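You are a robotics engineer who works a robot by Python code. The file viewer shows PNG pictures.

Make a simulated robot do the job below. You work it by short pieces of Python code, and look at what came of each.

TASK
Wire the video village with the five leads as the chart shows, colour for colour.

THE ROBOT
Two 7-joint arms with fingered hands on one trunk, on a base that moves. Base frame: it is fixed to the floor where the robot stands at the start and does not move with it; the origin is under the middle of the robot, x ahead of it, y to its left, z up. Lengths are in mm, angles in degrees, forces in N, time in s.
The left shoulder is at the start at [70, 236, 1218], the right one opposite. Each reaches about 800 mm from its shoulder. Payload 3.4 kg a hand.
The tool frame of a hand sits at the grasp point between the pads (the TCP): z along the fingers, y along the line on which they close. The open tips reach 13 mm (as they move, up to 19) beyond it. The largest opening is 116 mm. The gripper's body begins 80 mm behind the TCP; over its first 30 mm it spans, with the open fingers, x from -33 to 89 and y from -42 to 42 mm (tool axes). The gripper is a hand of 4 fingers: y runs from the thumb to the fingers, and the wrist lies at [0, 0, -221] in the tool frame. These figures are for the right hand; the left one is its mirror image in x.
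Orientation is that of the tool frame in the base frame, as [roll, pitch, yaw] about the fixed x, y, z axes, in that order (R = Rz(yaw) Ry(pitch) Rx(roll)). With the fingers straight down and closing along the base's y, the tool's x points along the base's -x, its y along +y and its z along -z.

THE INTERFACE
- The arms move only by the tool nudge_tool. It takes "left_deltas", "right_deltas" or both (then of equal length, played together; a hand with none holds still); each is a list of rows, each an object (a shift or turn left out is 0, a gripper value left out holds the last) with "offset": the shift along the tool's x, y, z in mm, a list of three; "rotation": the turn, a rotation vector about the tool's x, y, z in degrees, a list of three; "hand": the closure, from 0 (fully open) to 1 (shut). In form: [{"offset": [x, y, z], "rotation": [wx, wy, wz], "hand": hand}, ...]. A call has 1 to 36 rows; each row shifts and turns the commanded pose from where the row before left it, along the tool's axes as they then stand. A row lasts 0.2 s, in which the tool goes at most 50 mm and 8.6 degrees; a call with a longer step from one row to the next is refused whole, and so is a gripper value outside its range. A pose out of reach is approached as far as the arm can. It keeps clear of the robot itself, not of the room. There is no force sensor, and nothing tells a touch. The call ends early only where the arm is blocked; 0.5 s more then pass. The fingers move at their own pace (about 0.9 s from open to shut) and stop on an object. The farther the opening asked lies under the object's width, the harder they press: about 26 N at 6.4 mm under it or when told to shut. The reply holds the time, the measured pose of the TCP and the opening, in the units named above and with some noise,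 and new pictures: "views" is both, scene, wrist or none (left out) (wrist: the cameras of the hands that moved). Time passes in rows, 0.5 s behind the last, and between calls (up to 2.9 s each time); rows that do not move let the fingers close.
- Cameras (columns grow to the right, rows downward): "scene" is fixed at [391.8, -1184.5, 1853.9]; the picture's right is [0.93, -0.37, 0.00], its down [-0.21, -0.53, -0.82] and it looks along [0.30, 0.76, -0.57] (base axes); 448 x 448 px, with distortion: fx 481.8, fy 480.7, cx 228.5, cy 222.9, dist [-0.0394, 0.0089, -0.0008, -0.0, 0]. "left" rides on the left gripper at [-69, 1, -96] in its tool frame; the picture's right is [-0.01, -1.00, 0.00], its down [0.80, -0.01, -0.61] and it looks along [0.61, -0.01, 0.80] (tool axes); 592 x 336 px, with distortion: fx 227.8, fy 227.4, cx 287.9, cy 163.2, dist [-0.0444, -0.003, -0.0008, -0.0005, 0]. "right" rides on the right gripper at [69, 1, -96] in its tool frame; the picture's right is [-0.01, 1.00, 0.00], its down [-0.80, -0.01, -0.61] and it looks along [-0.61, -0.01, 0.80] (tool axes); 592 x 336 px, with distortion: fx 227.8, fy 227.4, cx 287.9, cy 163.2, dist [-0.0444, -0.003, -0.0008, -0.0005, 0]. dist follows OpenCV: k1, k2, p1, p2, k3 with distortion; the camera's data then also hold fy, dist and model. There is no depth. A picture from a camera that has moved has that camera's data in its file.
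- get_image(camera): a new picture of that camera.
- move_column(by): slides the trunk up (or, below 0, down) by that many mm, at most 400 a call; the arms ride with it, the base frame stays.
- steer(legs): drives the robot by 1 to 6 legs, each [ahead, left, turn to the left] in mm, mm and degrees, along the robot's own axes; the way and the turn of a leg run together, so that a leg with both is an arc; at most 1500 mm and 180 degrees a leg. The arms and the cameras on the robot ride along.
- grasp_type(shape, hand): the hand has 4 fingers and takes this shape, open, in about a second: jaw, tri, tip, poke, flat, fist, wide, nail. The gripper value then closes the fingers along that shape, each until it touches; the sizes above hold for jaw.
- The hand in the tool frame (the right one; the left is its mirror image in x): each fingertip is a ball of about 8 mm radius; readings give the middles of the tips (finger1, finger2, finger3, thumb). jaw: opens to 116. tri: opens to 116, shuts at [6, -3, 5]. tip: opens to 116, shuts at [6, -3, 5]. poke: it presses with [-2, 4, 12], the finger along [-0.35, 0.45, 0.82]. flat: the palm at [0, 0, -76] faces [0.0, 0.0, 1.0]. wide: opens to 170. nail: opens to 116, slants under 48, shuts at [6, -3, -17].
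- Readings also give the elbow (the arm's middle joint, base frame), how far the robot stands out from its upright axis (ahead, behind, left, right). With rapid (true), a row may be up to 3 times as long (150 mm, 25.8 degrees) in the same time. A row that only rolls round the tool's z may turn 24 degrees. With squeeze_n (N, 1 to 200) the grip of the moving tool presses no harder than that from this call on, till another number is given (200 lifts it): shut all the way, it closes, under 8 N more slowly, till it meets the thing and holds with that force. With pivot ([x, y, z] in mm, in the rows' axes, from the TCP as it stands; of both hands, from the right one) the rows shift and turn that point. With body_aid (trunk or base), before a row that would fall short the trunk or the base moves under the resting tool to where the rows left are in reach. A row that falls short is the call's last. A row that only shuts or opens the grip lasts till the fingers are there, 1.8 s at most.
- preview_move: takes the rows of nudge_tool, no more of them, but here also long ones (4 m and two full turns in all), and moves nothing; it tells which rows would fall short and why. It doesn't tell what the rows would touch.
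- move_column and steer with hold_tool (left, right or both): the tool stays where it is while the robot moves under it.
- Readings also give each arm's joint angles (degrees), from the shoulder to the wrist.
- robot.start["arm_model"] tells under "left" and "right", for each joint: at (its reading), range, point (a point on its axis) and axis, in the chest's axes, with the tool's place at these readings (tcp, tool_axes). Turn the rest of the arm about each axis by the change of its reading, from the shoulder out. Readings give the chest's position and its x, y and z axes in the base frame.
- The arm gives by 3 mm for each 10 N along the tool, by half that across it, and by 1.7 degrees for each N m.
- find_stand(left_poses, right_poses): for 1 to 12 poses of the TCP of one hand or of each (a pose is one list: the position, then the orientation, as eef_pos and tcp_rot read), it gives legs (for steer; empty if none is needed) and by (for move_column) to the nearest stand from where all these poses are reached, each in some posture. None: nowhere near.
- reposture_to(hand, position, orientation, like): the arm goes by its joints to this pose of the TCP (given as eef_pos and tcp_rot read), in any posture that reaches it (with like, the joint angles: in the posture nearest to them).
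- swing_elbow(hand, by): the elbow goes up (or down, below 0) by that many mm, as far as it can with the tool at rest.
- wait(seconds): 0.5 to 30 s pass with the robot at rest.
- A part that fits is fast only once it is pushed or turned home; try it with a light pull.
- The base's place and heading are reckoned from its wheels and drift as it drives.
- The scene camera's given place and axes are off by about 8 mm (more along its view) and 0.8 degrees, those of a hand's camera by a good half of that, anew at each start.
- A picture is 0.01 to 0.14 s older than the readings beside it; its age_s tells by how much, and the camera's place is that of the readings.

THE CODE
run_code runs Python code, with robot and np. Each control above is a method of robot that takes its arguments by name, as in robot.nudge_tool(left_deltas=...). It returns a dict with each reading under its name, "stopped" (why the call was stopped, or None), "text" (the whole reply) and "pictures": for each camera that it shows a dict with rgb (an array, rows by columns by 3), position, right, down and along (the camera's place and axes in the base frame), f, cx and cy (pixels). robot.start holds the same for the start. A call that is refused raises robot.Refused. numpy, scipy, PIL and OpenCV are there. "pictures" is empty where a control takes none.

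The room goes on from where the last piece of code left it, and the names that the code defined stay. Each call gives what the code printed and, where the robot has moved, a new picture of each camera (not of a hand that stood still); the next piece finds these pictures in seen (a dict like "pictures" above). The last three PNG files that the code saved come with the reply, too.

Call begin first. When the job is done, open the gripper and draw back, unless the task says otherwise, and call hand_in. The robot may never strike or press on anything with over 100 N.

Request:
begin()

```text
The code runs in /workdir/runs/start0.
time_s: 0.0
left_eef_pos: [471.9, 71.3, 1086.5]
left_tcp_rot: [180.0, -0.2, -180.0]
left_opening: 115.7
left_shape: jaw
left_fingertips: [[-19.0, 66.6, 4.9], [18.4, 65.0, 5.1], [19.0, -66.1, 4.9], [-18.9, -65.6, 4.8]]
left_joint angles: [99.7, 27.1, -86.0, 92.5, -81.0, 97.9, -23.6]
left_elbow: [327.2, 336.0, 1263.9]
right_eef_pos: [343.3, -226.7, 1144.8]
right_tcp_rot: [179.9, -0.1, -180.0]
right_opening: 116.0
right_shape: jaw
right_fingertips: [[18.8, 66.1, 4.9], [-18.6, 65.9, 5.5], [-20.2, -65.8, 5.5], [19.0, -65.6, 4.9]]
right_joint angles: [-4.9, 134.6, 26.7, 127.3, -43.7, 76.6, 134.5]
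right_elbow: [112.6, -420.8, 1417.0]
trunk travel left (down, up): [-725.0, 215.0]
robot x, y, heading: [-3.9, -0.4, -0.1]
stands out: [567.0, 263.0, 398.0, 498.0]
chest position: [2.8, -1.4, 1219.1]
chest axes: [[1.0, 0.0, -0.0024], [0.0, 1.0, 0.0006], [0.0024, -0.0006, 1.0]]
at 0 s; pictures: scene, right, left
```

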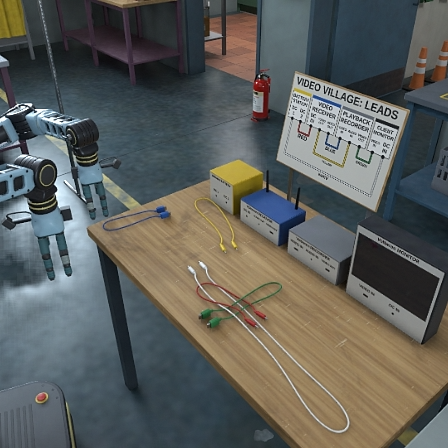

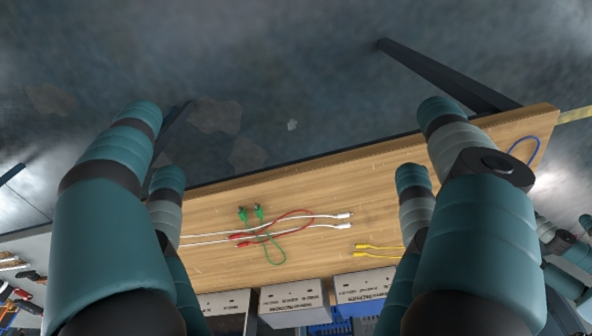

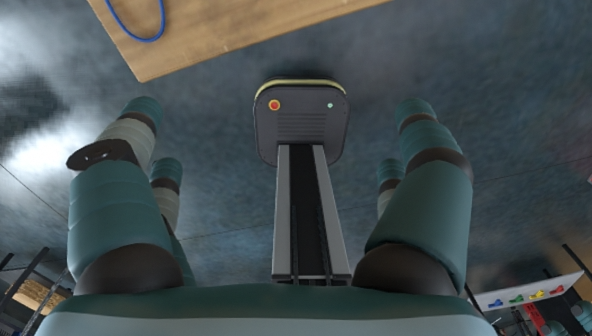

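```python
import json, time
from PIL import Image
print(robot.start.keys())
print(json.dumps(robot.start['arm_model'],default=lambda x:x.tolist()))
for k,p in robot.start['pictures'].items():
    print(k,{a:(b if a!='rgb' else b.shape) for a,b in p.items()})
im=Image.fromarray(robot.start['pictures']['scene']['rgb'])
im.resize((1344,1344),Image.LANCZOS).save('scene.png')
im.crop((270,60,420,220)).resize((1200,1280),Image.BICUBIC).save('chart.png')
print([m for m in dir(robot) if not m.startswith('_')])
```

```text
dict_keys(['stopped', 'text', 'time_s', 'left_eef_pos', 'left_tcp_rot', 'left_opening', 'left_shape', 'left_fingertips', 'left_joint angles', 'left_elbow', 'right_eef_pos', 'right_tcp_rot', 'right_opening', 'right_shape', 'right_fingertips', 'right_joint angles', 'right_elbow', 'trunk travel left (down, up)', 'robot x, y, heading', 'stands out', 'chest position', 'chest axes', 'pictures', 'arm_model'])
{"left": {"at": [99.65, 27.07, -86.04, 92.5, -81.04, 97.88, -23.64], "range": [[-66.0, 170.0], [-23.0, 147.0], [-147.0, 147.0], [2.0, 144.0], [-164.0, 164.0], [-115.0, 115.0], [-172.0, 172.0]], "point": [[67.1, 169.9, 0.2], [67.1, 236.8, 0.1], [139.0, 274.1, 12.5], [319.5, 335.8, 45.7], [383.8, 259.6, 63.7], [465.7, 72.4, 92.4], [465.9, 72.3, 37.4]], "axis": [[0.0, -1.0, 0.0006], [-0.1701, 0.0005, 0.9854], [-0.8775, -0.4552, -0.1512], [0.2007, -0.0621, -0.9777], [-0.3969, 0.9073, -0.1391], [0.916, 0.4012, 0.0033], [-0.0038, 0.0005, 1.0]], "slides": [false, false, false, false, false, false, false], "tcp": [466.5, 72.3, -129.0], "tool_axes": [[-1.0, -0.0002, -0.0038], [-0.0002, 1.0, -0.0005], [0.0038, -0.0005, -1.0]]}, "right": {"at": [-4.89, 134.58, 26.74, 127.25, -43.7, 76.6, 134.53], "range": [[-66.0, 170.0], [-23.0, 147.0], [-147.0, 147.0], [2.0, 144.0], [-164.0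, 164.0], [-115.0, 115.0], [-172.0, 172.0]], "point": [[67.1, -168.5, 0.3], [67.1, -235.4, 0.4], [71.8, -293.8, 57.8], [109.2, -421.0, 198.8], [193.9, -365.5, 196.9], [337.2, -224.7, 149.7], [337.4, -224.7, 94.7]], "axis": [[0.0, -1.0, 0.0006], [-0.9966, 0.0, 0.0829], [0.0582, -0.7119, 0.6999], [-0.3956, 0.6273, 0.6708], [0.6943, 0.6824, -0.2286], [-0.7013, 0.7128, -0.0025], [0.0041, 0.0005, -1.0]], "slides": [false, false, false, false, false, false, false], "tcp": [338.1, -224.6, -71.7], "tool_axes": [[-1.0, -0.0002, -0.0041], [-0.0002, 1.0, 0.0005], [0.0041, 0.0005, -1.0]]}}
scene {'position': array([  391.8, -1184.5,  1853.9]), 'right': array([ 0.93  , -0.3676,  0.    ]), 'down': array([-0.2112, -0.5343, -0.8185]), 'along': array([ 0.3009,  0.7612, -0.5745]), 'f': 481.8, 'cx': 228.5, 'cy': 222.9, 'fy': 480.7, 'dist': array([-0.0394,  0.0089, -0.0008, -0.    ,  0.    ]), 'model': 'radial', 'age_s': 0.034, 'rgb': (448, 448, 3)}
right {'position': array([ 273.7, -226.2, 1240. ]), 'right': array([0.0094, 1.    , 0.0015]), 'down': array([ 0.795 , -0.0083,  0.6065]), 'along': array([ 0.6065, -0.0045, -0.7951]), 'f': 227.8, 'cx': 287.9, 'cy': 163.2, 'fy': 227.4, 'dist': array([-0.0444, -0.003 , -0.0008, -0.0005,  0.    ]), 'model': 'radial', 'age_s': 0.024, 'rgb': (336, 592, 3)}
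left {'position': array([ 543.4,   71.9, 1183.5]), 'right': array([ 9.2e-03, -1.0e+00,  1.0e-04]), 'down': array([-0.7947, -0.0073,  0.6069]), 'along': array([-0.6069, -0.0057, -0.7947]), 'f': 227.8, 'cx': 287.9, 'cy': 163.2, 'fy': 227.4, 'dist': array([-0.0444, -0.003 , -0.0008, -0.0005,  0.    ]), 'model': 'radial', 'age_s': 0.027, 'rgb': (336, 592, 3)}
['Refused', 'start']
at 0 s; pictures: scene.png, chart.png
```

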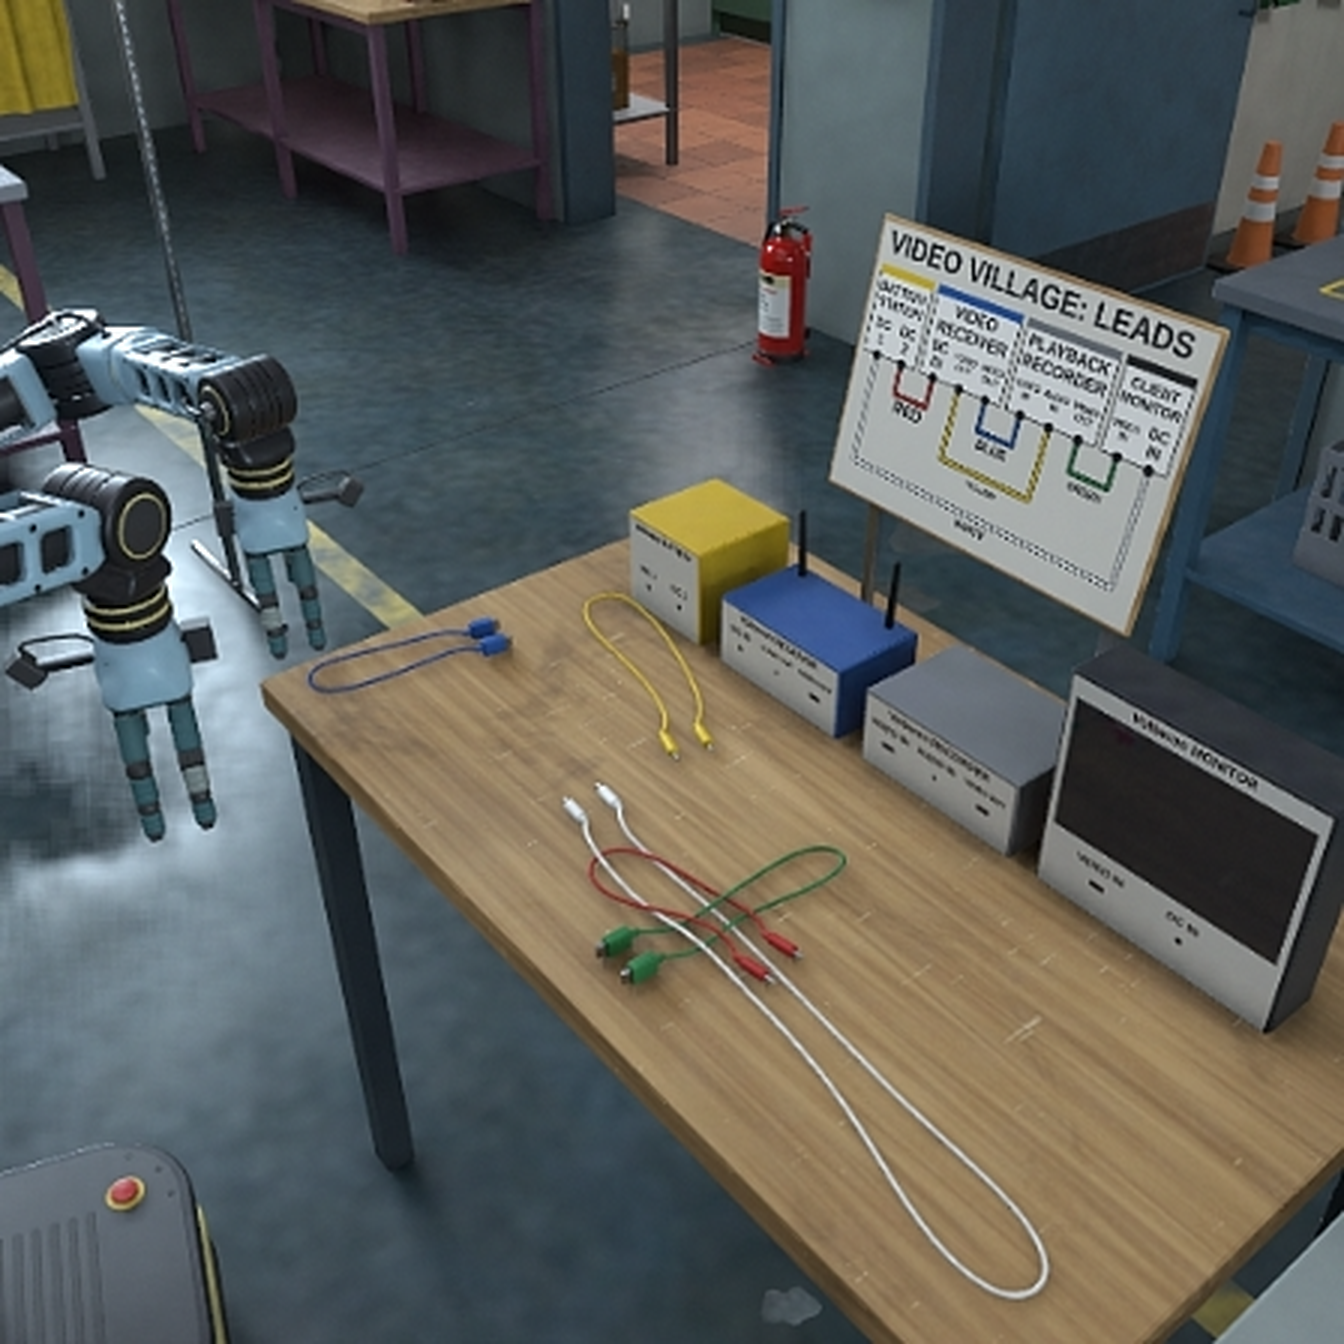

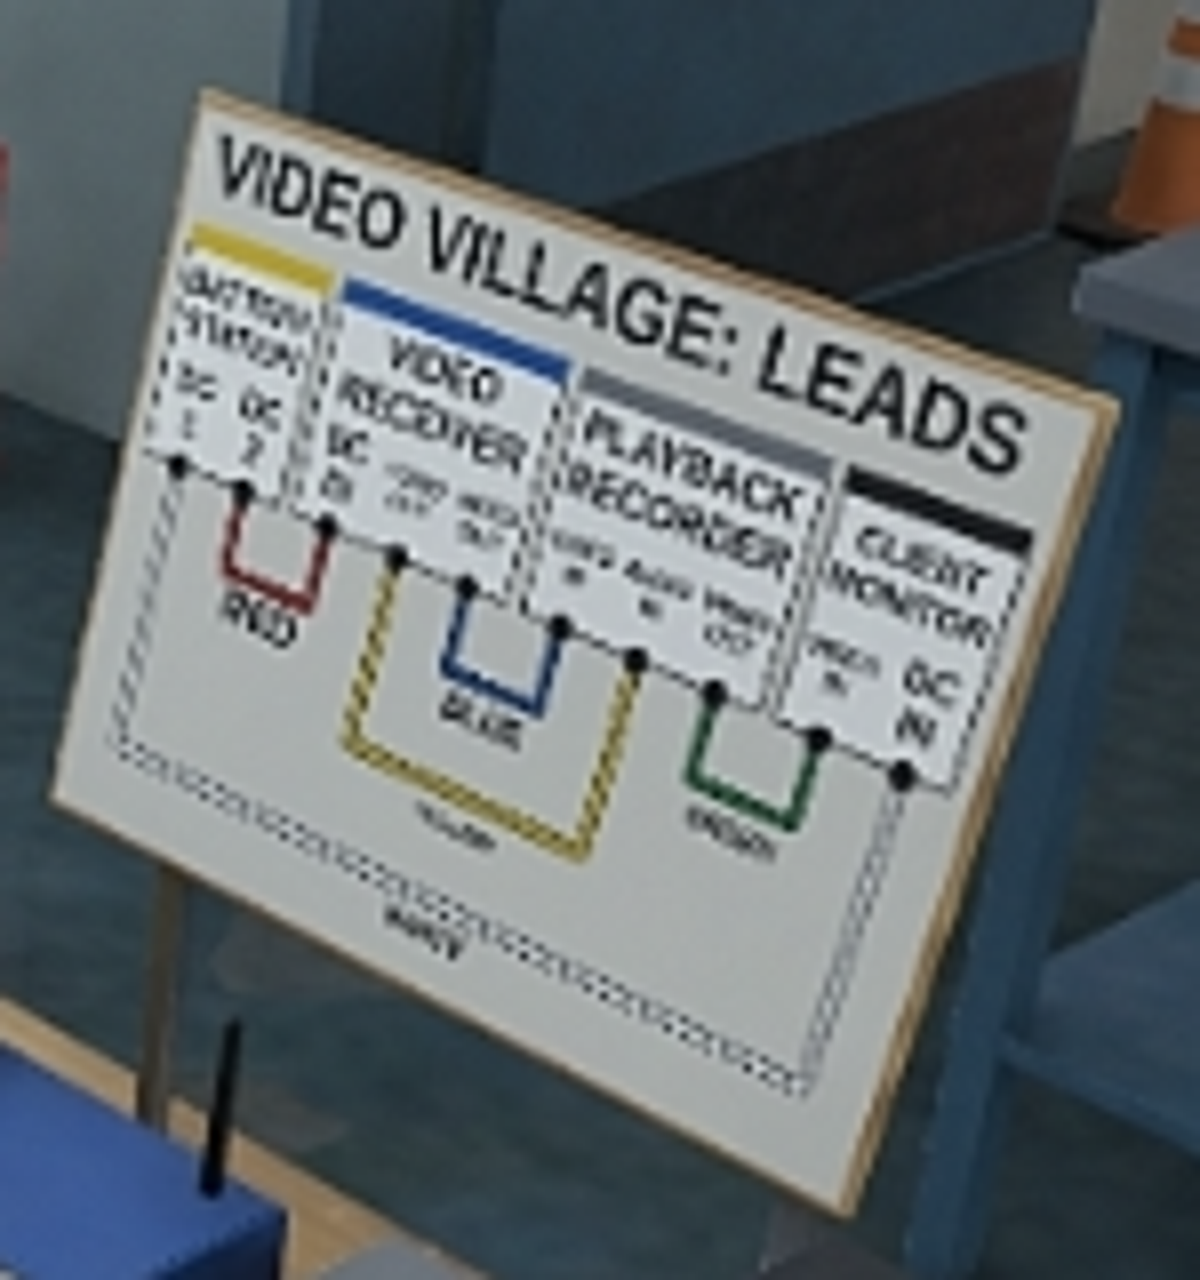

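```python
lib = r'''
import numpy as np, cv2, json, time
from PIL import Image, ImageDraw
from scipy.spatial.transform import Rotation as Rot
from scipy.optimize import least_squares
np.set_printoptions(precision=2,suppress=True,linewidth=160)
def Rrpy(r): return Rot.from_euler('xyz',r,degrees=True).as_matrix()
def rpy(R): return Rot.from_matrix(R).as_euler('xyz',degrees=True)
def Rv(v): return Rot.from_rotvec(np.array(v,float),degrees=True).as_matrix()
def vR(R): return Rot.from_matrix(R).as_rotvec(degrees=True)
def unit(v):
    v=np.array(v,float); return v/np.linalg.norm(v)
def camR(p):
    M=np.array([p['right'],p['down'],p['along']],float).T
    U,S,Vt=np.linalg.svd(M); return U@Vt
def Kof(p): return np.array([[p['f'],0,p['cx']],[0,p.get('fy',p['f']),p['cy']],[0,0,1.]])
def projc(p,Xc):
    Xc=np.atleast_2d(Xc); x=Xc[:,0]/Xc[:,2]; y=Xc[:,1]/Xc[:,2]
    k1,k2,p1,p2,k3=p['dist']; r2=x*x+y*y; d=1+k1*r2+k2*r2**2+k3*r2**3
    xd=x*d+2*p1*x*y+p2*(r2+2*x*x); yd=y*d+p1*(r2+2*y*y)+2*p2*x*y
    return np.c_[p['f']*xd+p['cx'],p['fy']*yd+p['cy']]
def proj(p,X):
    X=np.array(X,float); o=projc(p,(np.atleast_2d(X)-p['position'])@camR(p))
    return o[0] if X.ndim==1 else o
def rayc(p,uv):
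    uv=np.array(uv,float).reshape(-1,1,2)
    n=cv2.undistortPointsIter(uv,Kof(p),np.array(p['dist'],float),None,None,(cv2.TERM_CRITERIA_COUNT|cv2.TERM_CRITERIA_EPS,50,1e-9)).reshape(-1,2)
    d=np.c_[n,np.ones(len(n))]; return d/np.linalg.norm(d,axis=1)[:,None]
def ray(p,uv):
    d=rayc(p,uv)@camR(p).T
    return d[0] if np.array(uv).ndim==1 else d
def onplane(p,uv,P0,n=(0,0,1)):
    n=np.array(n,float)
    if np.isscalar(P0): P0=np.array([0,0,P0],float)
    d=ray(p,uv); t=((P0-p['position'])@n)/(d@n)
    return p['position']+(d*t if d.ndim==1 else d*t[:,None])
def tri(obs):
    A=np.zeros((3,3)); b=np.zeros(3)
    for p,uv in obs:
        d=ray(p,uv); M=np.eye(3)-np.outer(d,d); A+=M; b+=M@p['position']
    X=np.linalg.solve(A,b)
    return X,[float(np.round(np.linalg.norm(proj(p,X)-uv),2)) for p,uv in obs]
def zoom(p,box,s,name=None,grid=10,marks=None):
    rgb=p['rgb'] if isinstance(p,dict) else p
    x0,y0,x1,y1=[int(b) for b in box]
    im=Image.fromarray(rgb).crop((x0,y0,x1,y1)).resize(((x1-x0)*s,(y1-y0)*s),Image.BICUBIC)
    d=ImageDraw.Draw(im)
    if grid:
        for x in range((x0//grid+1)*grid,x1,grid):
            X=(x-x0+.5)*s; d.line([X,0,X,6],fill=(255,255,0)); d.text((X-8,7),str(x),fill=(255,255,0))
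            for y in range((y0//grid+1)*grid,y1,grid):
                Y=(y-y0+.5)*s; d.point([X,Y],fill=(255,0,255)); d.point([X+1,Y],fill=(255,0,255)); d.point([X,Y+1],fill=(255,0,255))
        for y in range((y0//grid+1)*grid,y1,grid):
            Y=(y-y0+.5)*s; d.line([0,Y,6,Y],fill=(255,255,0)); d.text((8,Y-5),str(y),fill=(255,255,0))
    if marks is not None:
        for m in marks:
            X=(m[0]-x0+.5)*s; Y=(m[1]-y0+.5)*s
            d.line([X-5,Y,X+5,Y],fill=(0,255,255)); d.line([X,Y-5,X,Y+5],fill=(0,255,255))
    if name: im.save(name)
    return im
'''
open('lib.py','w').write(lib); exec(lib)
P0=robot.start['pictures']
zoom(P0['right'],(130,80,592,336),3,'a.png',grid=20)
zoom(P0['left'],(0,0,400,120),3,'b.png',grid=20)
S=P0['scene']
print(tri([(S,(87,227)),(P0['left'],(138,82)),(P0['right'],(558,110))]))
print(tri([(S,(200/1,264)),(P0['right'],(349,226))]))
```

```text
(array([437.97, 286.2 , 863.89]), [1.09, 3.11, 1.12])
(array([733.12, -81.21, 891.69]), [0.63, 0.83])
at 0 s; pictures: a.png, b.png
```

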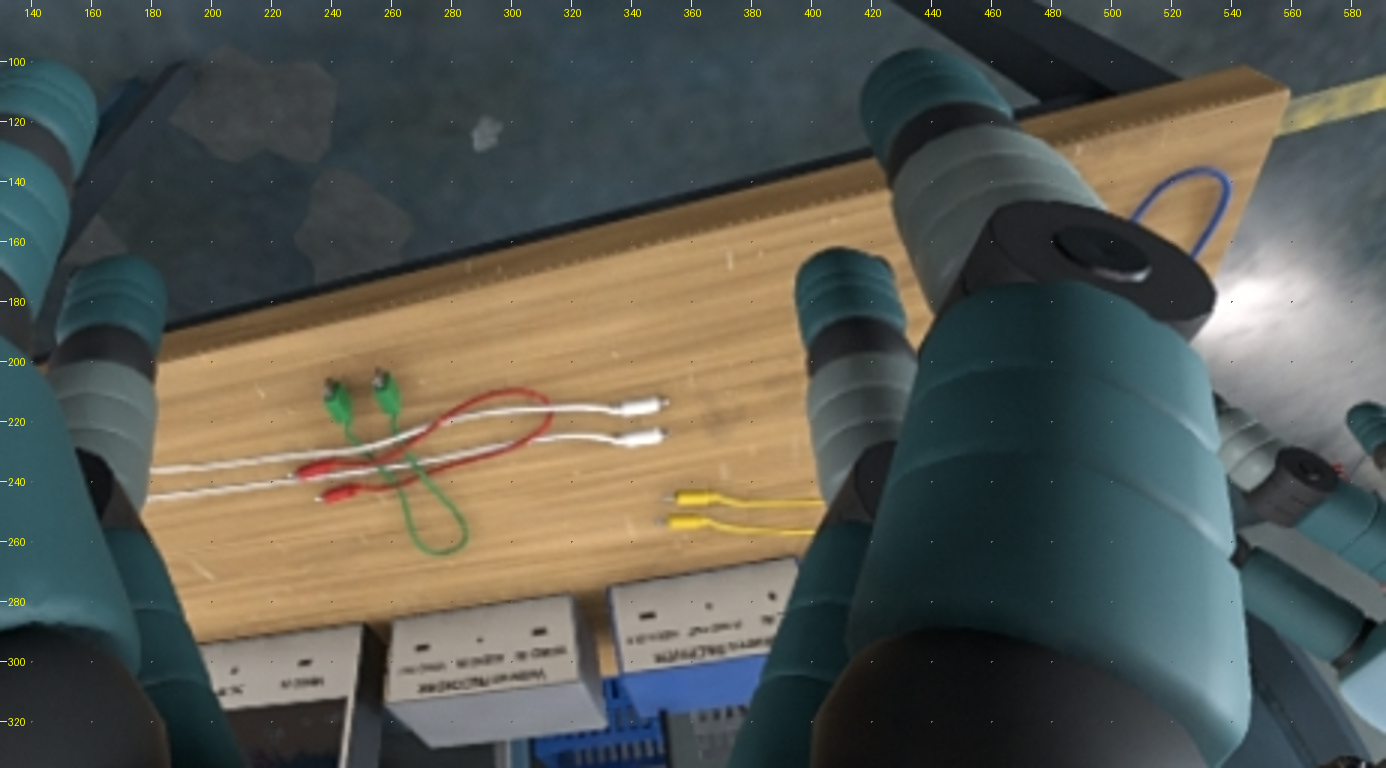

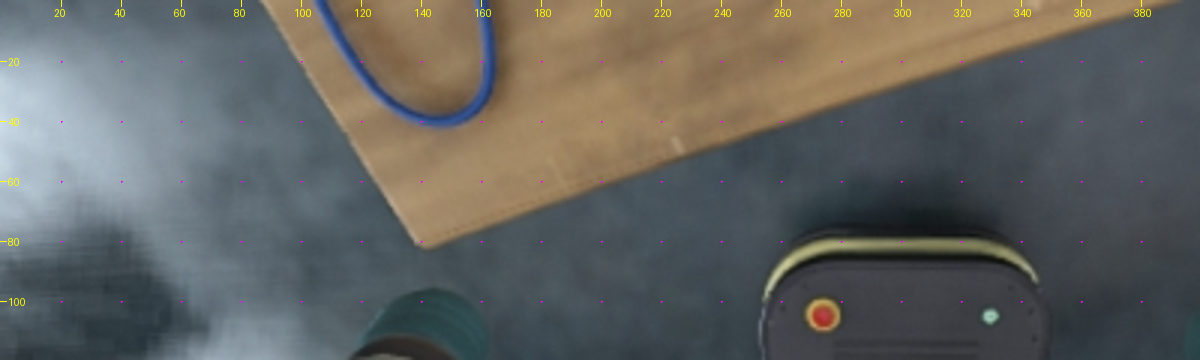

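```python
Rr=P0['right']; L=P0['left']
print(tri([(S,(87.3,227)),(L,(140,82)),(Rr,(559,110))]))
for n,a,b in [('white1',(603/3,793/3),(345,225)),('white2',(572/3,808/3),(345,214.5)),('green1',(617/3,940/3),(258,210.5)),('green2',(643/3,967/3),(242,214)),('red1',(782/3,945/3),(242,244)),('red2',(752/3,968/3),(234,236)),('y1',(668/3,742/3),(361,245.5)),('y2',(703/3,735/3),(358,253)),
  ('rx vout',(814/3,698/3),(345,284.5)),('rx aud',(776/3,673/3),(365.5,281.5)),('rx dc',(740/3,648/3),(386.5,278)),('rec vin',(888/3,747/3),(309,290)),('rec aud',(934/3,778/3),(289,292.5)),('rec vout',(982/3,811/3),(270,295.5)),('mon vin',(1096/3,886/3),(231,300.5)),('mon dc',(1178/3,941/3),(207,303))]:
    print(n,tri([(S,np.array(a)-.33),(Rr,b)]))
for n,a in [('corner',(262,682)),('edge',(900,1300)),('rightedge',(1344,1150)),('re2',(1135,1344)),('leftedge',(625,538)),('bat',(632,597)),('bat2',(700,643)),('rx',(722,668)),('rx2',(837,737)),('rec',(864,760)),('rec2',(1010,854)),('mon',(1038,877)),('mon2',(1266,1034)),('blue',(490,635))]:
    print(n,onplane(S,np.array(a)/3-.33,865.))
```

```text
(array([437.94, 283.34, 865.91]), [0.8, 3.86, 2.35])
white1 (array([731.88, -89.27, 893.47]), [0.6, 0.8])
white2 (array([696.74, -94.08, 889.04]), [0.35, 0.47])
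green1 (array([ 673.75, -295.9 ,  896.73]), [1.16, 1.38])
green2 (array([ 685.11, -334.39,  896.22]), [0.86, 0.99])
red1 (array([ 813.32, -352.29,  891.99]), [0.96, 0.99])
red2 (array([ 776.58, -368.06,  892.2 ]), [0.91, 0.94])
y1 (array([826.14, -30.86, 890.81]), [0.57, 0.74])
y2 (array([866.97, -30.97, 888.81]), [0.58, 0.73])
rx vout (array([986.93, -56.3 , 923.31]), [0.71, 0.85])
rx aud (array([968.46,   2.7 , 923.45]), [0.53, 0.67])
rx dc (array([950.65,  62.59, 923.29]), [0.65, 0.86])
rec vin (array([1019.59, -164.8 ,  924.58]), [0.9, 0.98])
rec aud (array([1038.45, -227.46,  924.32]), [1.1, 1.13])
rec vout (array([1056.9 , -289.64,  925.18]), [0.88, 0.86])
mon vin (array([1097.46, -423.03,  926.42]), [1.32, 1.14])
mon dc (array([1122.98, -510.43,  926.74]), [1.75, 1.41])
corner [434.34 286.16 865.  ]
edge [ 757.85 -686.97  865.  ]
rightedge [1156.61 -706.16  865.  ]
re2 [ 898.49 -781.13  865.  ]
leftedge [947.05 449.24 865.  ]
bat [904.5  302.75 865.  ]
bat2 [946.02 172.62 865.  ]
rx [950.4  113.43 865.  ]
rx2 [1017.85  -58.12  865.  ]
rec [1026.95 -106.02  865.  ]
rec2 [1094.1  -296.43  865.  ]
mon [1101.88 -335.84  865.  ]
mon2 [1178.63 -583.33  865.  ]
blue [711.65 284.28 865.  ]
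at 0 s; pictures: none, as the robot has not moved
```

```python
lib2 = r'''
ST={'r':robot.start}
def upd(r):
    ST['r']=r
    if r.get('stopped'): print('STOPPED:',r['stopped'])
    return r
def pose(h,r=None):
    r=r or ST['r']
    return np.array(r[h+'_eef_pos'],float),Rrpy(r[h+'_tcp_rot'])
def nudge(h,rows,**k):
    return upd(robot.nudge_tool(**{h+'_deltas':rows},**k))
def shot(c):
    r=robot.get_image(camera=c); return r['pictures'][c]
'''
open('lib2.py','w').write(lib2); exec(lib2)
ims=[]
for sh in ['tri','tip','nail']:
    r=upd(robot.grasp_type(shape=sh,hand='right'))
    row=[]
    for c in [0,0.5,0.7,0.85,1.0]:
        r=nudge('right',[{'hand':c}],views='wrist')
        print(sh,c,r['right_opening'],r['right_fingertips'],r['right_eef_pos'])
        if c in (0.5,0.85): row.append(r['pictures']['right']['rgb'])
    ims.append(np.hstack(row))
Image.fromarray(np.vstack(ims)).save('a.png')
print(r['text'])
print(robot.get_image(camera='right')['text'])
```

```text
tri 0 116.0 [[18.8, 66.1, 4.9], [-18.6, 65.9, 5.5], [-20.2, -65.8, 5.5], [19.0, -65.6, 4.9]] [342.9, -226.6, 1144.8]
tri 0.5 57.9 [[19.1, 37.1, 4.8], [-19.1, 36.5, 5.2], [-18.9, -37.2, 5.1], [18.7, -36.9, 4.1]] [342.4, -225.8, 1144.4]
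tri 0.7 34.2 [[19.1, 24.6, 5.3], [-19.7, 26.0, 4.3], [-18.7, -24.7, 4.8], [19.2, -24.9, 3.5]] [342.4, -225.7, 1144.4]
tri 0.85 17.4 [[18.8, 14.3, 3.4], [-18.5, 16.2, 3.9], [-18.6, -15.7, 3.9], [19.5, -15.5, 3.0]] [342.4, -225.8, 1144.4]
tri 1.0 0.0 [[18.9, 4.5, 4.1], [-19.5, 5.2, 3.7], [-18.7, -5.7, 4.1], [18.5, -3.9, 3.1]] [342.4, -225.8, 1144.4]
tip 0 115.0 [[19.5, 65.9, 5.3], [-18.6, 65.9, 5.4], [-19.7, -65.9, 4.9], [19.2, -66.4, 4.6]] [342.4, -225.8, 1144.4]
tip 0.5 57.0 [[19.0, 36.6, 5.3], [-19.3, 35.4, 4.0], [-18.9, -36.2, 3.5], [18.2, -37.1, 4.3]] [342.4, -225.7, 1144.4]
tip 0.7 34.3 [[19.5, 25.2, 5.3], [-18.9, 24.7, 5.2], [-19.0, -25.6, 5.1], [19.0, -24.8, 5.6]] [342.4, -225.8, 1144.4]
tip 0.85 16.0 [[18.7, 16.0, 3.8], [-18.8, 16.1, 4.2], [-18.9, -15.5, 4.2], [18.8, -15.8, 5.2]] [342.4, -225.8, 1144.4]
tip 1.0 0.0 [[19.2, 5.4, 4.3], [-18.8, 4.8, 4.1], [-19.3, -4.3, 4.0], [18.8, -4.0, 3.9]] [342.4, -225.7, 1144.4]
nail 0 115.8 [[19.3, 65.9, 5.2], [-19.3, 65.7, 4.9], [-19.2, -66.3, 4.7], [19.1, -66.2, 5.1]] [342.4, -225.8, 1144.4]
nail 0.5 57.9 [[19.4, 32.8, -6.7], [-18.8, 33.2, -8.1], [-19.2, -33.1, -7.9], [19.5, -35.4, -7.5]] [342.4, -225.8, 1144.4]
nail 0.7 33.0 [[19.0, 23.6, -17.4], [-19.2, 23.4, -16.9], [-19.6, -24.0, -16.4], [18.6, -25.1, -17.1]] [342.4, -225.8, 1144.4]
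nail 0.85 16.3 [[19.5, 15.0, -18.4], [-18.8, 15.4, -19.3], [-18.9, -14.9, -18.8], [19.2, -15.7, -18.3]] [342.4, -225.8, 1144.4]
nail 1.0 0.1 [[19.1, 6.0, -18.4], [-18.5, 5.5, -18.6], [-18.5, -5.2, -18.7], [19.9, -4.3, -18.9]] [342.4, -225.8, 1144.4]
time_s: 23.1
left_eef_pos: [471.5, 71.4, 1086.4]
left_tcp_rot: [179.9, -0.2, -180.0]
left_opening: 115.7
left_shape: jaw
left_fingertips: [[-19.0, 66.6, 4.9], [18.4, 65.0, 5.1], [19.0, -66.1, 4.9], [-18.9, -65.6, 4.8]]
left_joint angles: [99.6, 27.1, -86.0, 92.5, -81.0, 97.9, -23.6]
left_elbow: [327.2, 336.0, 1263.9]
right_eef_pos: [342.4, -225.8, 1144.4]
right_tcp_rot: [179.9, -0.2, -180.0]
right_opening: 0.1
right_shape: nail
right_fingertips: [[19.1, 6.0, -18.4], [-18.5, 5.5, -18.6], [-18.5, -5.2, -18.7], [19.9, -4.3, -18.9]]
right_joint angles: [-4.7, 134.5, 26.7, 127.4, -43.6, 76.7, 134.6]
right_elbow: [112.8, -422.2, 1420.4]
right joints allow a turn about the tool's z of: [40.0, -320.0]
trunk travel left (down, up): [-725.0, 215.0]
robot x, y, heading: [-3.9, -0.4, -0.1]
stands out: [567.0, 263.0, 398.0, 498.0]
chest position: [2.8, -1.4, 1219.1]
chest axes: [[1.0, 0.0, -0.0024], [0.0, 1.0, 0.0006], [0.0024, -0.0006, 1.0]]
taken
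at 23 s; pictures: scene, right, a.png
```

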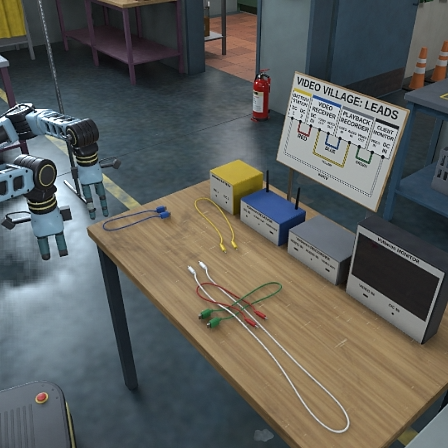

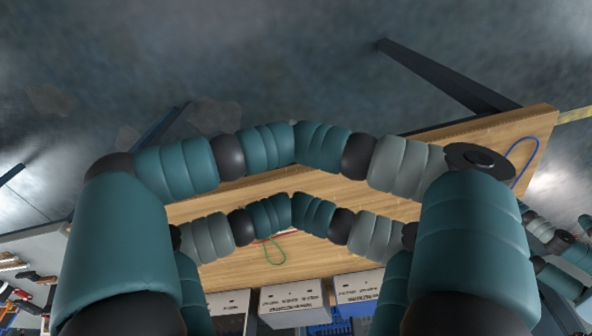

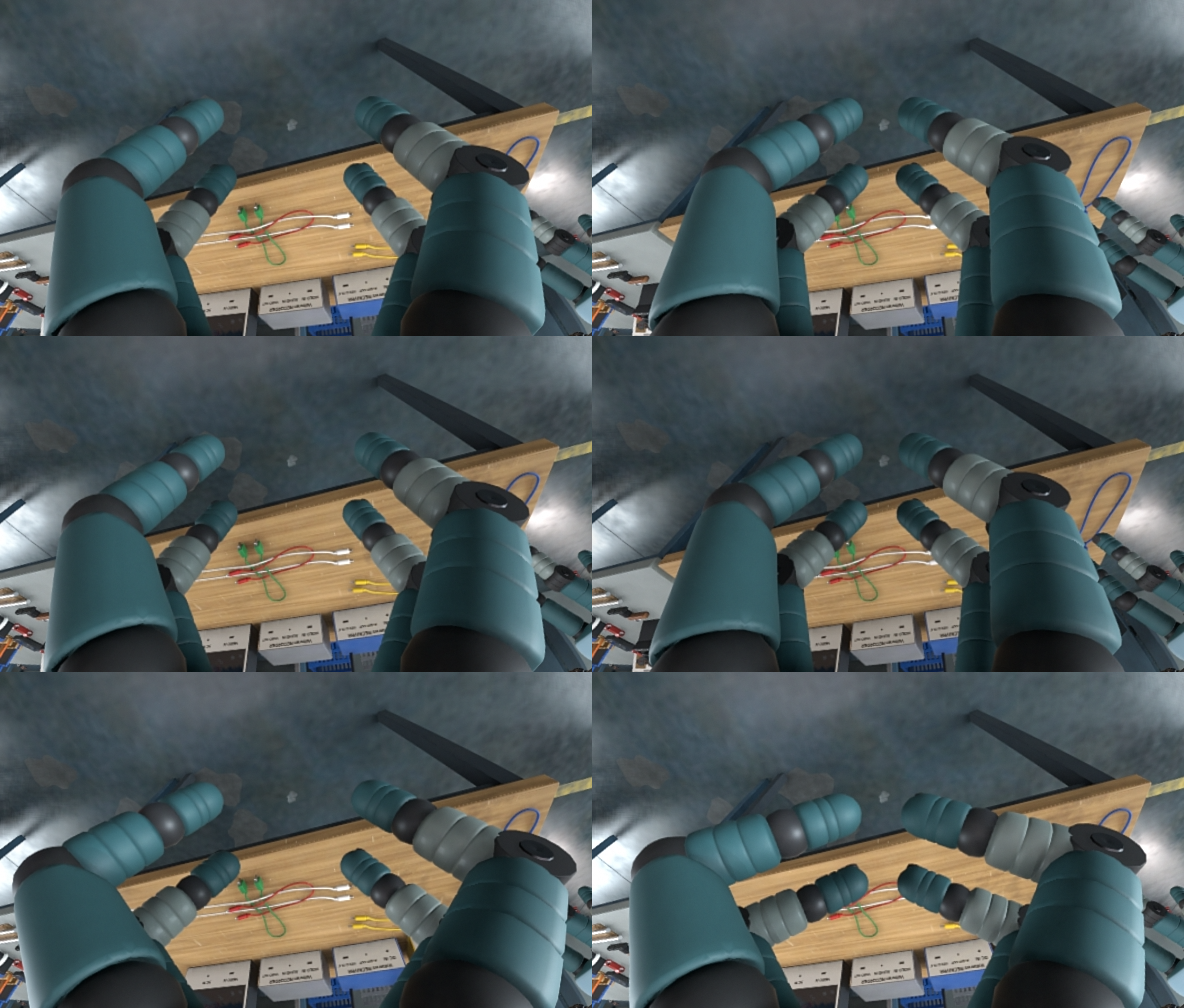

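```python
r=upd(robot.grasp_type(shape='jaw',hand='right'))
r=upd(robot.steer(legs=[[0,0,17],[0,-400,0],[170,0,0]]))
print(r['text'])
```

```text
time_s: 29.3
left_eef_pos: [720.0, -137.3, 1087.5]
left_tcp_rot: [179.9, -0.2, -162.8]
left_opening: 115.7
left_shape: jaw
left_fingertips: [[-19.0, 66.6, 4.9], [18.4, 65.0, 5.1], [19.0, -66.1, 4.9], [-18.9, -65.6, 4.8]]
left_joint angles: [99.6, 27.0, -86.0, 92.3, -81.0, 98.0, -23.7]
left_elbow: [499.1, 68.5, 1265.5]
right_eef_pos: [683.6, -459.3, 1145.5]
right_tcp_rot: [179.9, -0.2, -162.7]
right_opening: 115.5
right_shape: jaw
right_fingertips: [[18.8, 65.5, 4.6], [-19.1, 66.1, 5.3], [-19.0, -65.6, 5.4], [19.4, -66.0, 4.1]]
right_joint angles: [-4.7, 134.6, 26.8, 127.4, -43.5, 76.7, 134.6]
right_elbow: [520.6, -715.7, 1415.4]
trunk travel left (down, up): [-725.0, 215.0]
robot x, y, heading: [288.8, -349.0, 17.3]
stands out: [569.0, 263.0, 397.0, 498.0]
chest position: [293.1, -346.4, 1218.3]
chest axes: [[0.9549, 0.2968, -0.0038], [-0.2968, 0.9549, 0.0006], [0.0038, 0.0006, 1.0]]
at 29 s; pictures: scene, right, left
```

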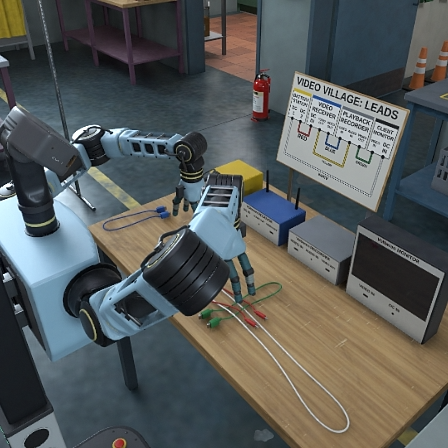

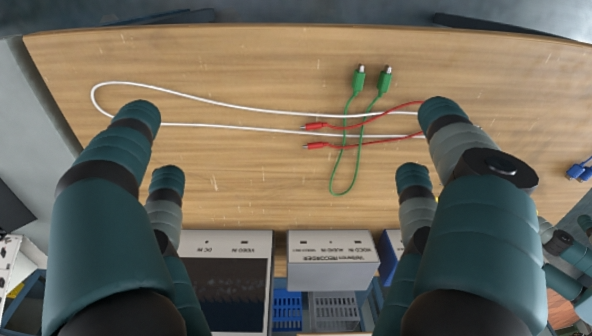

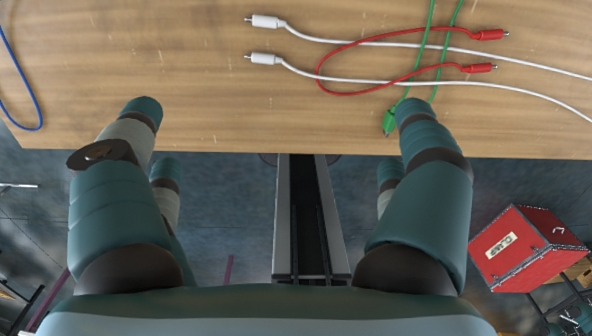

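```python
lib3 = r'''
TH=17.3
RT=Rv([0,0,TH])
AM=robot.start['arm_model']
def tpose(h,r=None):
    p,R=pose(h,r); return RT.T@p, RT.T@R
def chest(r=None):
    r=r or ST['r']
    A=np.array(r['chest axes'],float)
    A=A if abs(A[0,1]-np.sin(np.radians(r['robot x, y, heading'][2])))>0.01 and abs(r['robot x, y, heading'][2])>1 else A.T
    U,S_,Vt=np.linalg.svd(A)
    return RT.T@np.array(r['chest position'],float), RT.T@(U@Vt)
def fk0(h,q):
    m=AM[h]; R=np.eye(3); t=np.zeros(3); pts=[];axs=[]
    for i in range(7):
        a=unit(m['axis'][i]); p=np.array(m['point'][i],float)
        pts.append(R@p+t); axs.append(R@a)
        Ri=Rv(a*(q[i]-m['at'][i])); ti=p-Ri@p
        t=R@ti+t; R=R@Ri
    return R@np.array(m['tcp'])+t, R@np.array(m['tool_axes'],float).T, np.array(pts), np.array(axs)
def fk(h,q,ch=None):
    c,A=ch or chest(); p,R,pts,axs=fk0(h,q)
    return c+A@p, A@R, c+pts@A.T, axs@A.T
def ik(h,p,R,q0,ch=None,it=80,marg=3,center=0.0):
    ch=ch or chest(); q=np.array(q0,float); rg=np.array(AM[h]['range'],float); lo=rg[:,0]+marg; hi=rg[:,1]-marg
    for k in range(it):
        pp,RR,pts,axs=fk(h,q,ch)
        e=np.r_[p-pp,200*np.radians(vR(R@RR.T))]
        if np.linalg.norm(e)<0.05 and (center==0 or k>it-20): break
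        J=np.vstack([np.cross(axs,pp-pts).T,200*axs.T])
        n=np.linalg.norm(e); ee=e*min(1,80/max(n,1e-9))
        act=np.ones(7,bool)
        for _ in range(3):
            Ja=J*act; Ji=Ja.T@np.linalg.inv(Ja@Ja.T+25*np.eye(6)); dq=np.degrees(Ji@ee)
            if center and k<it-20:
                g=-((q-rg.mean(1))/((rg[:,1]-rg[:,0])/2))**5*center
                dq+=(np.eye(7)-Ji@Ja)@(g*act)
            bad=((q+dq<lo)&(dq<0)&(q<=lo+1e-6))|((q+dq>hi)&(dq>0)&(q>=hi-1e-6))
            if not bad.any(): break
            act&=~bad
        q=np.clip(q+dq,lo,hi)
    return q,np.linalg.norm(e)
def jq(h): return np.array(ST['r'][h+'_joint angles'],float)
def margin(h,q):
    rg=np.array(AM[h]['range'],float); return np.minimum(q-rg[:,0],rg[:,1]-q)
def ori(h,yaw=0,tilt=0,roll=0):
    R0=np.diag([-1.,1,-1]) if h=='right' else np.diag([1.,-1,-1])
    return Rv([0,0,yaw])@Rv([roll,0,0])@Rv([0,-tilt,0])@R0
def ytr(h,R):
    R0=np.diag([-1.,1,-1]) if h=='right' else np.diag([1.,-1,-1])
    a=Rot.from_matrix(R@R0.T).as_euler('ZXY',degrees=True); return np.array([a[0],-a[2],a[1]])
def iks(h,p,R,n=30,ch=None,seed=0):
    rng=np.random.default_rng(seed); rg=np.array(AM[h]['range'],float); out=[]
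    for i in range(n):
        q,e=ik(h,p,R,rng.uniform(rg[:,0],rg[:,1]),ch,it=120,center=10)
        if e<0.5 and not any(np.abs(q-o).max()<25 for o in out): out.append(q)
    out.sort(key=lambda q:-margin(h,q).min())
    return out
def status(h):
    p,R=tpose(h); r=ST['r']
    print(h,'p',p.round(1),'ytr',ytr(h,R).round(1),'open',r[h+'_opening'],'q',r[h+'_joint angles'],'elb',(RT.T@np.array(r[h+'_elbow'])).round(0),'chest',chest()[0].round(0),'t',r['time_s'])
'''
open('lib3.py','w').write(lib3); exec(lib3)
print(chest())
for h in ['left','right']:
    status(h); p,R,pts,axs=fk(h,jq(h)); print(p,ytr(h,R),pts[3])
for cu,cz in [(172,1218),(280,1218),(280,1400)]:
  ch=(np.array([cu,-418,cz]),np.eye(3))
  for P,yaw,tilt in [((880,-520,925),0,5),((680,-560,890),-90,0),((600,-500,890),180,0),((680,-340,890),90,0)]:
    print(cu,cz,P,yaw)
    for q in iks('right',np.array(P,float),ori('right',yaw,tilt),n=16,ch=ch)[:3]:
        print('   ',q.round(0),margin('right',q).min().round(0),fk('right',q,ch)[2][3].round(0))
```

```text
(array([ 176.83, -417.89, 1218.3 ]), array([[ 1.,  0.,  0.],
       [-0.,  1., -0.],
       [-0.,  0.,  1.]]))
left p [ 646.6 -345.2 1087.5] ytr [179.9   0.2  -0.1] open 115.7 q [99.6, 27.0, -86.0, 92.3, -81.0, 98.0, -23.7] elb [ 497.  -83. 1265.] chest [ 177. -418. 1218.] t 29.3
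[ 643.13 -345.62 1087.56] [-179.97    0.13   -0.04] [ 496.85  -82.62 1262.8 ]
right p [ 516.1 -641.8 1145.5] ytr [-0.  -0.2  0.1] open 115.5 q [-4.7, 134.6, 26.8, 127.4, -43.5, 76.7, 134.6] elb [ 284. -838. 1415.] chest [ 177. -418. 1218.] t 29.3
[ 513.22 -642.08 1145.7 ] [ 0.01 -0.05  0.05] [ 285.87 -838.98 1416.67]
172 1218 (880, -520, 925) 0
172 1218 (680, -560, 890) -90
    [  82.   33.  -97.   85.  -96.   78. -127.] 37.0 [ 480. -780. 1180.]
    [ 76.  34. -89.  85.  79. -82.  53.] 33.0 [ 475. -781. 1159.]
172 1218 (600, -500, 890) 180
    [  82.   32.  -99.  103. -100.   78.  -18.] 37.0 [ 483. -773. 1178.]
172 1218 (680, -340, 890) 90
    [  75.  -10.  -88.   47.   77.  -83. -122.] 13.0 [ 496. -579. 1153.]
    [ 79. -10. -96.  47. -95.  80.  58.] 13.0 [ 499. -579. 1167.]
280 1218 (880, -520, 925) 0
    [ 80.  15. -86.  56.  78. -82. -48.] 33.0 [ 614. -698. 1173.]
280 1218 (680, -560, 890) -90
    [ 75.  46. -94. 114.  75. -81.  70.] 30.0 [ 550. -831. 1164.]
    [  80.   46.  -98.  114. -103.   79. -110.] 30.0 [ 554. -830. 1177.]
280 1218 (600, -500, 890) 180
    [  80.   37. -103.  126. -107.   80.    1.] 18.0 [ 577. -797. 1174.]
280 1218 (680, -340, 890) 90
    [ 77.   2. -96.  83.  78. -83. -97.] 25.0 [ 614. -634. 1156.]
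    [  82.    1. -101.   83.  -96.   78.   83.] 24.0 [ 618. -631. 1177.]
280 1400 (880, -520, 925) 0
280 1400 (680, -560, 890) -90
    [  58.   35. -102.   89. -119.   62. -115.] 45.0 [ 548. -786. 1268.]
280 1400 (600, -500, 890) 180
    [  53.   30. -104.  101. -130.   67.   -7.] 34.0 [ 543. -768. 1245.]
    [ -7.   3. -30. 101.  -1. -93. 120.] 22.0 [ 337. -653. 1126.]
    [-16. -19. -14. 101. 159.  89. -81.] 4.0 [ 303. -559. 1146.]
280 1400 (680, -340, 890) 90
    [  47.   -7.  -87.   54.   50.  -73. -114.] 16.0 [ 545. -591. 1220.]
    [  56.   -8. -102.   54. -116.   66.   71.] 15.0 [ 565. -588. 1245.]
at 29 s; pictures: none, as the robot has not moved
```

```python
lib4 = r'''
def mkrows(p0,R0,wps,step=25.,rstep=6.):
    rows=[]; p=np.array(p0,float); R=R0.copy()
    for p1,R1 in wps:
        p1=np.array(p1,float); w=vR(R.T@R1); d=p1-p
        n=int(max(1,np.ceil(np.linalg.norm(d)/step-1e-6),np.ceil(np.linalg.norm(w)/rstep-1e-6)))
        for i in range(n):
            rows.append({'offset':[float(x) for x in R.T@(d/n)],'rotation':[float(x) for x in w/n]})
            R=R@Rv(w/n); p=p+d/n
    return rows
def play(h,rows,**k):
    for i in range(0,len(rows),36):
        r=nudge(h,rows[i:i+36],**k)
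        if r.get('stopped'): break
    return r
def goto(h,p=None,R=None,step=25.,rstep=6.,fix=1,quiet=False,via=(),**k):
    p0,R0=tpose(h)
    p=p0 if p is None else np.array(p,float); R=R0 if R is None else R
    r=play(h,mkrows(p0,R0,list(via)+[(p,R)],step,rstep),**k)
    for i in range(fix):
        if r.get('stopped'): break
        p1,R1=tpose(h); e=np.linalg.norm(p1-p); a=np.linalg.norm(vR(R1.T@R))
        if e>8 or a>4: print('far off',e,a); break
        if e<0.35 and a<0.2: break
        r=play(h,mkrows(p1,R1,[(p,R)],step,rstep),**k)
    if not quiet: status(h)
    return r
def rel(h,d,step=10.,quiet=False,**k):
    p0,R0=tpose(h); r=play(h,mkrows(p0,R0,[(p0+np.array(d,float),R0)],step),**k)
    if not quiet: status(h)
    return r
def grip(h,op,**k):
    r=nudge(h,[{'hand':float(np.clip(1-op/116.,0,1))}],**k); return r
def prev(h,wps):
    p0,R0=tpose(h); r=robot.preview_move(**{h+'_deltas':mkrows(p0,R0,wps,100,25)}); print(r['text']); return r
def repost(h,p,R,like):
    r=upd(robot.reposture_to(hand=h,position=[float(x) for x in RT@np.array(p,float)],orientation=[float(x) for x in rpy(RT@R)],like=[float(x) for x in like])); status(h); return r
CAL={}
def T(p,h=None,r=None):
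    q=dict(p)
    for k in ['position','right','down','along']: q[k]=RT.T@np.array(p[k],float)
    if h in ('left','right'):
        q['h']=h; q['tp'],q['tR']=tpose(h,r); q['nompos']=q['position']; q['nomR']=camR(q); recal(q)
    return q
def recal(q):
    h=q['h']
    if h in CAL:
        c,Rc=CAL[h]; q['position']=q['tp']+q['tR']@c; M=q['tR']@Rc
        q['right'],q['down'],q['along']=M.T
    return q
def look(h,n=1):
    ims=[];ps=[];Rs=[]
    for i in range(n):
        r=robot.get_image(camera=h); p=r['pictures'][h]; ims.append(p['rgb'].astype(np.float32))
        ps.append(p['position']); Rs.append(camR(p))
    p=dict(p); p['rgb']=np.clip(np.mean(ims,0)+.5,0,255).astype(np.uint8)
    p['position']=np.mean(ps,0); M=Rot.from_matrix(np.array(Rs)).mean().as_matrix(); p['right'],p['down'],p['along']=M.T
    return T(p,h if h!='scene' else None)
'''
open('lib4.py','w').write(lib4); exec(lib4)
for h,P,q0 in [('right',(560,-620,1140),[76,34,-89,85,79,-82,-40]),('left',(560,-220,1140),[76,34,-89,85,79,-82,-40])]:
    q,e=ik(h,np.array(P,float),ori(h),q0); print(q,e,fk(h,q)[2][3])
r=robot.get_image(camera='right'); print(r.keys())
```

```text
[  98.15   56.1   -71.74  117.64  106.32 -109.66  -24.9 ] 0.018097999934087606 [ 415.75 -865.18 1251.65]
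[  98.12   55.17  -71.74  117.58  106.34 -109.56  -23.97] 0.016852683988333523 [ 419.66   27.68 1252.24]
dict_keys(['stopped', 'text', 'taken', 'pictures'])
at 29 s; pictures: none, as the robot has not moved
```

```python
upd(robot.move_column(by=80)); status('right')
P=np.array((560,-640,1160.))
q,e=ik('right',P,ori('right'),[76,34,-89,85,79,-82,-40]); print(q,e)
r=repost('right',P,ori('right'),q)
```

```text
right p [ 515.5 -641.5 1224.8] ytr [-0.  -0.1  0.1] open 115.5 q [-4.9, 134.5, 26.9, 127.4, -43.6, 76.6, 134.7] elb [ 283. -839. 1499.] chest [ 177. -417. 1299.] t 30.9
[  91.86   63.14  -76.07  122.93   99.33 -102.55  -29.1 ] 9.463952994730967e-05
right p [ 558.4 -639.3 1159.7] ytr [ 0.3 -0.1  0.2] open 115.5 q [86.2, 63.1, -70.7, 123.9, 97.7, -104.0, -28.8] elb [ 388. -883. 1304.] chest [ 177. -417. 1305.] t 34.5
at 34 s; pictures: scene, right, left
```

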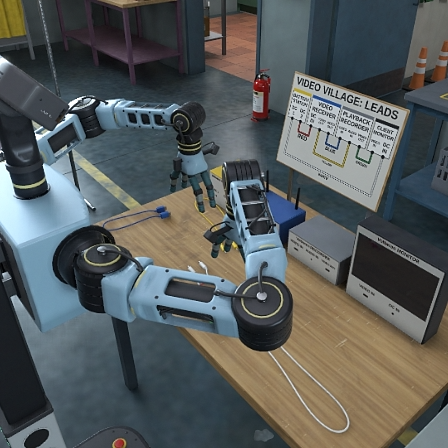

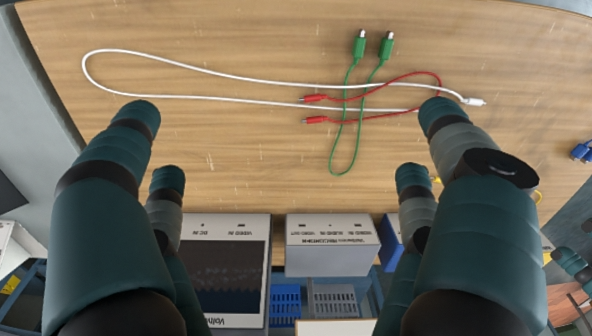

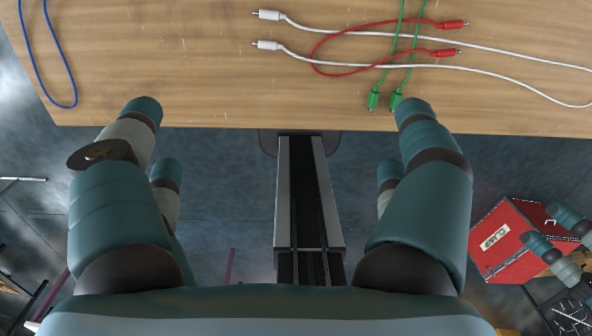

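```python
P=np.array((580,-200,1160.))
q,e=ik('left',P,ori('left'),jq('right')); print(q,e)
r=repost('left',P,ori('left'),q)
```

```text
[  86.34   59.09  -71.65  118.59   95.72 -104.23  -30.04] 0.001399788674548093
left p [ 581.1 -200.1 1160.6] ytr [-0.2 -0.   0.1] open 115.8 q [82.0, 59.1, -68.5, 119.7, 93.4, -104.7, -30.0] elb [ 405.   39. 1306.] chest [ 175. -417. 1316.] t 39.1
at 39 s; pictures: scene, left
```

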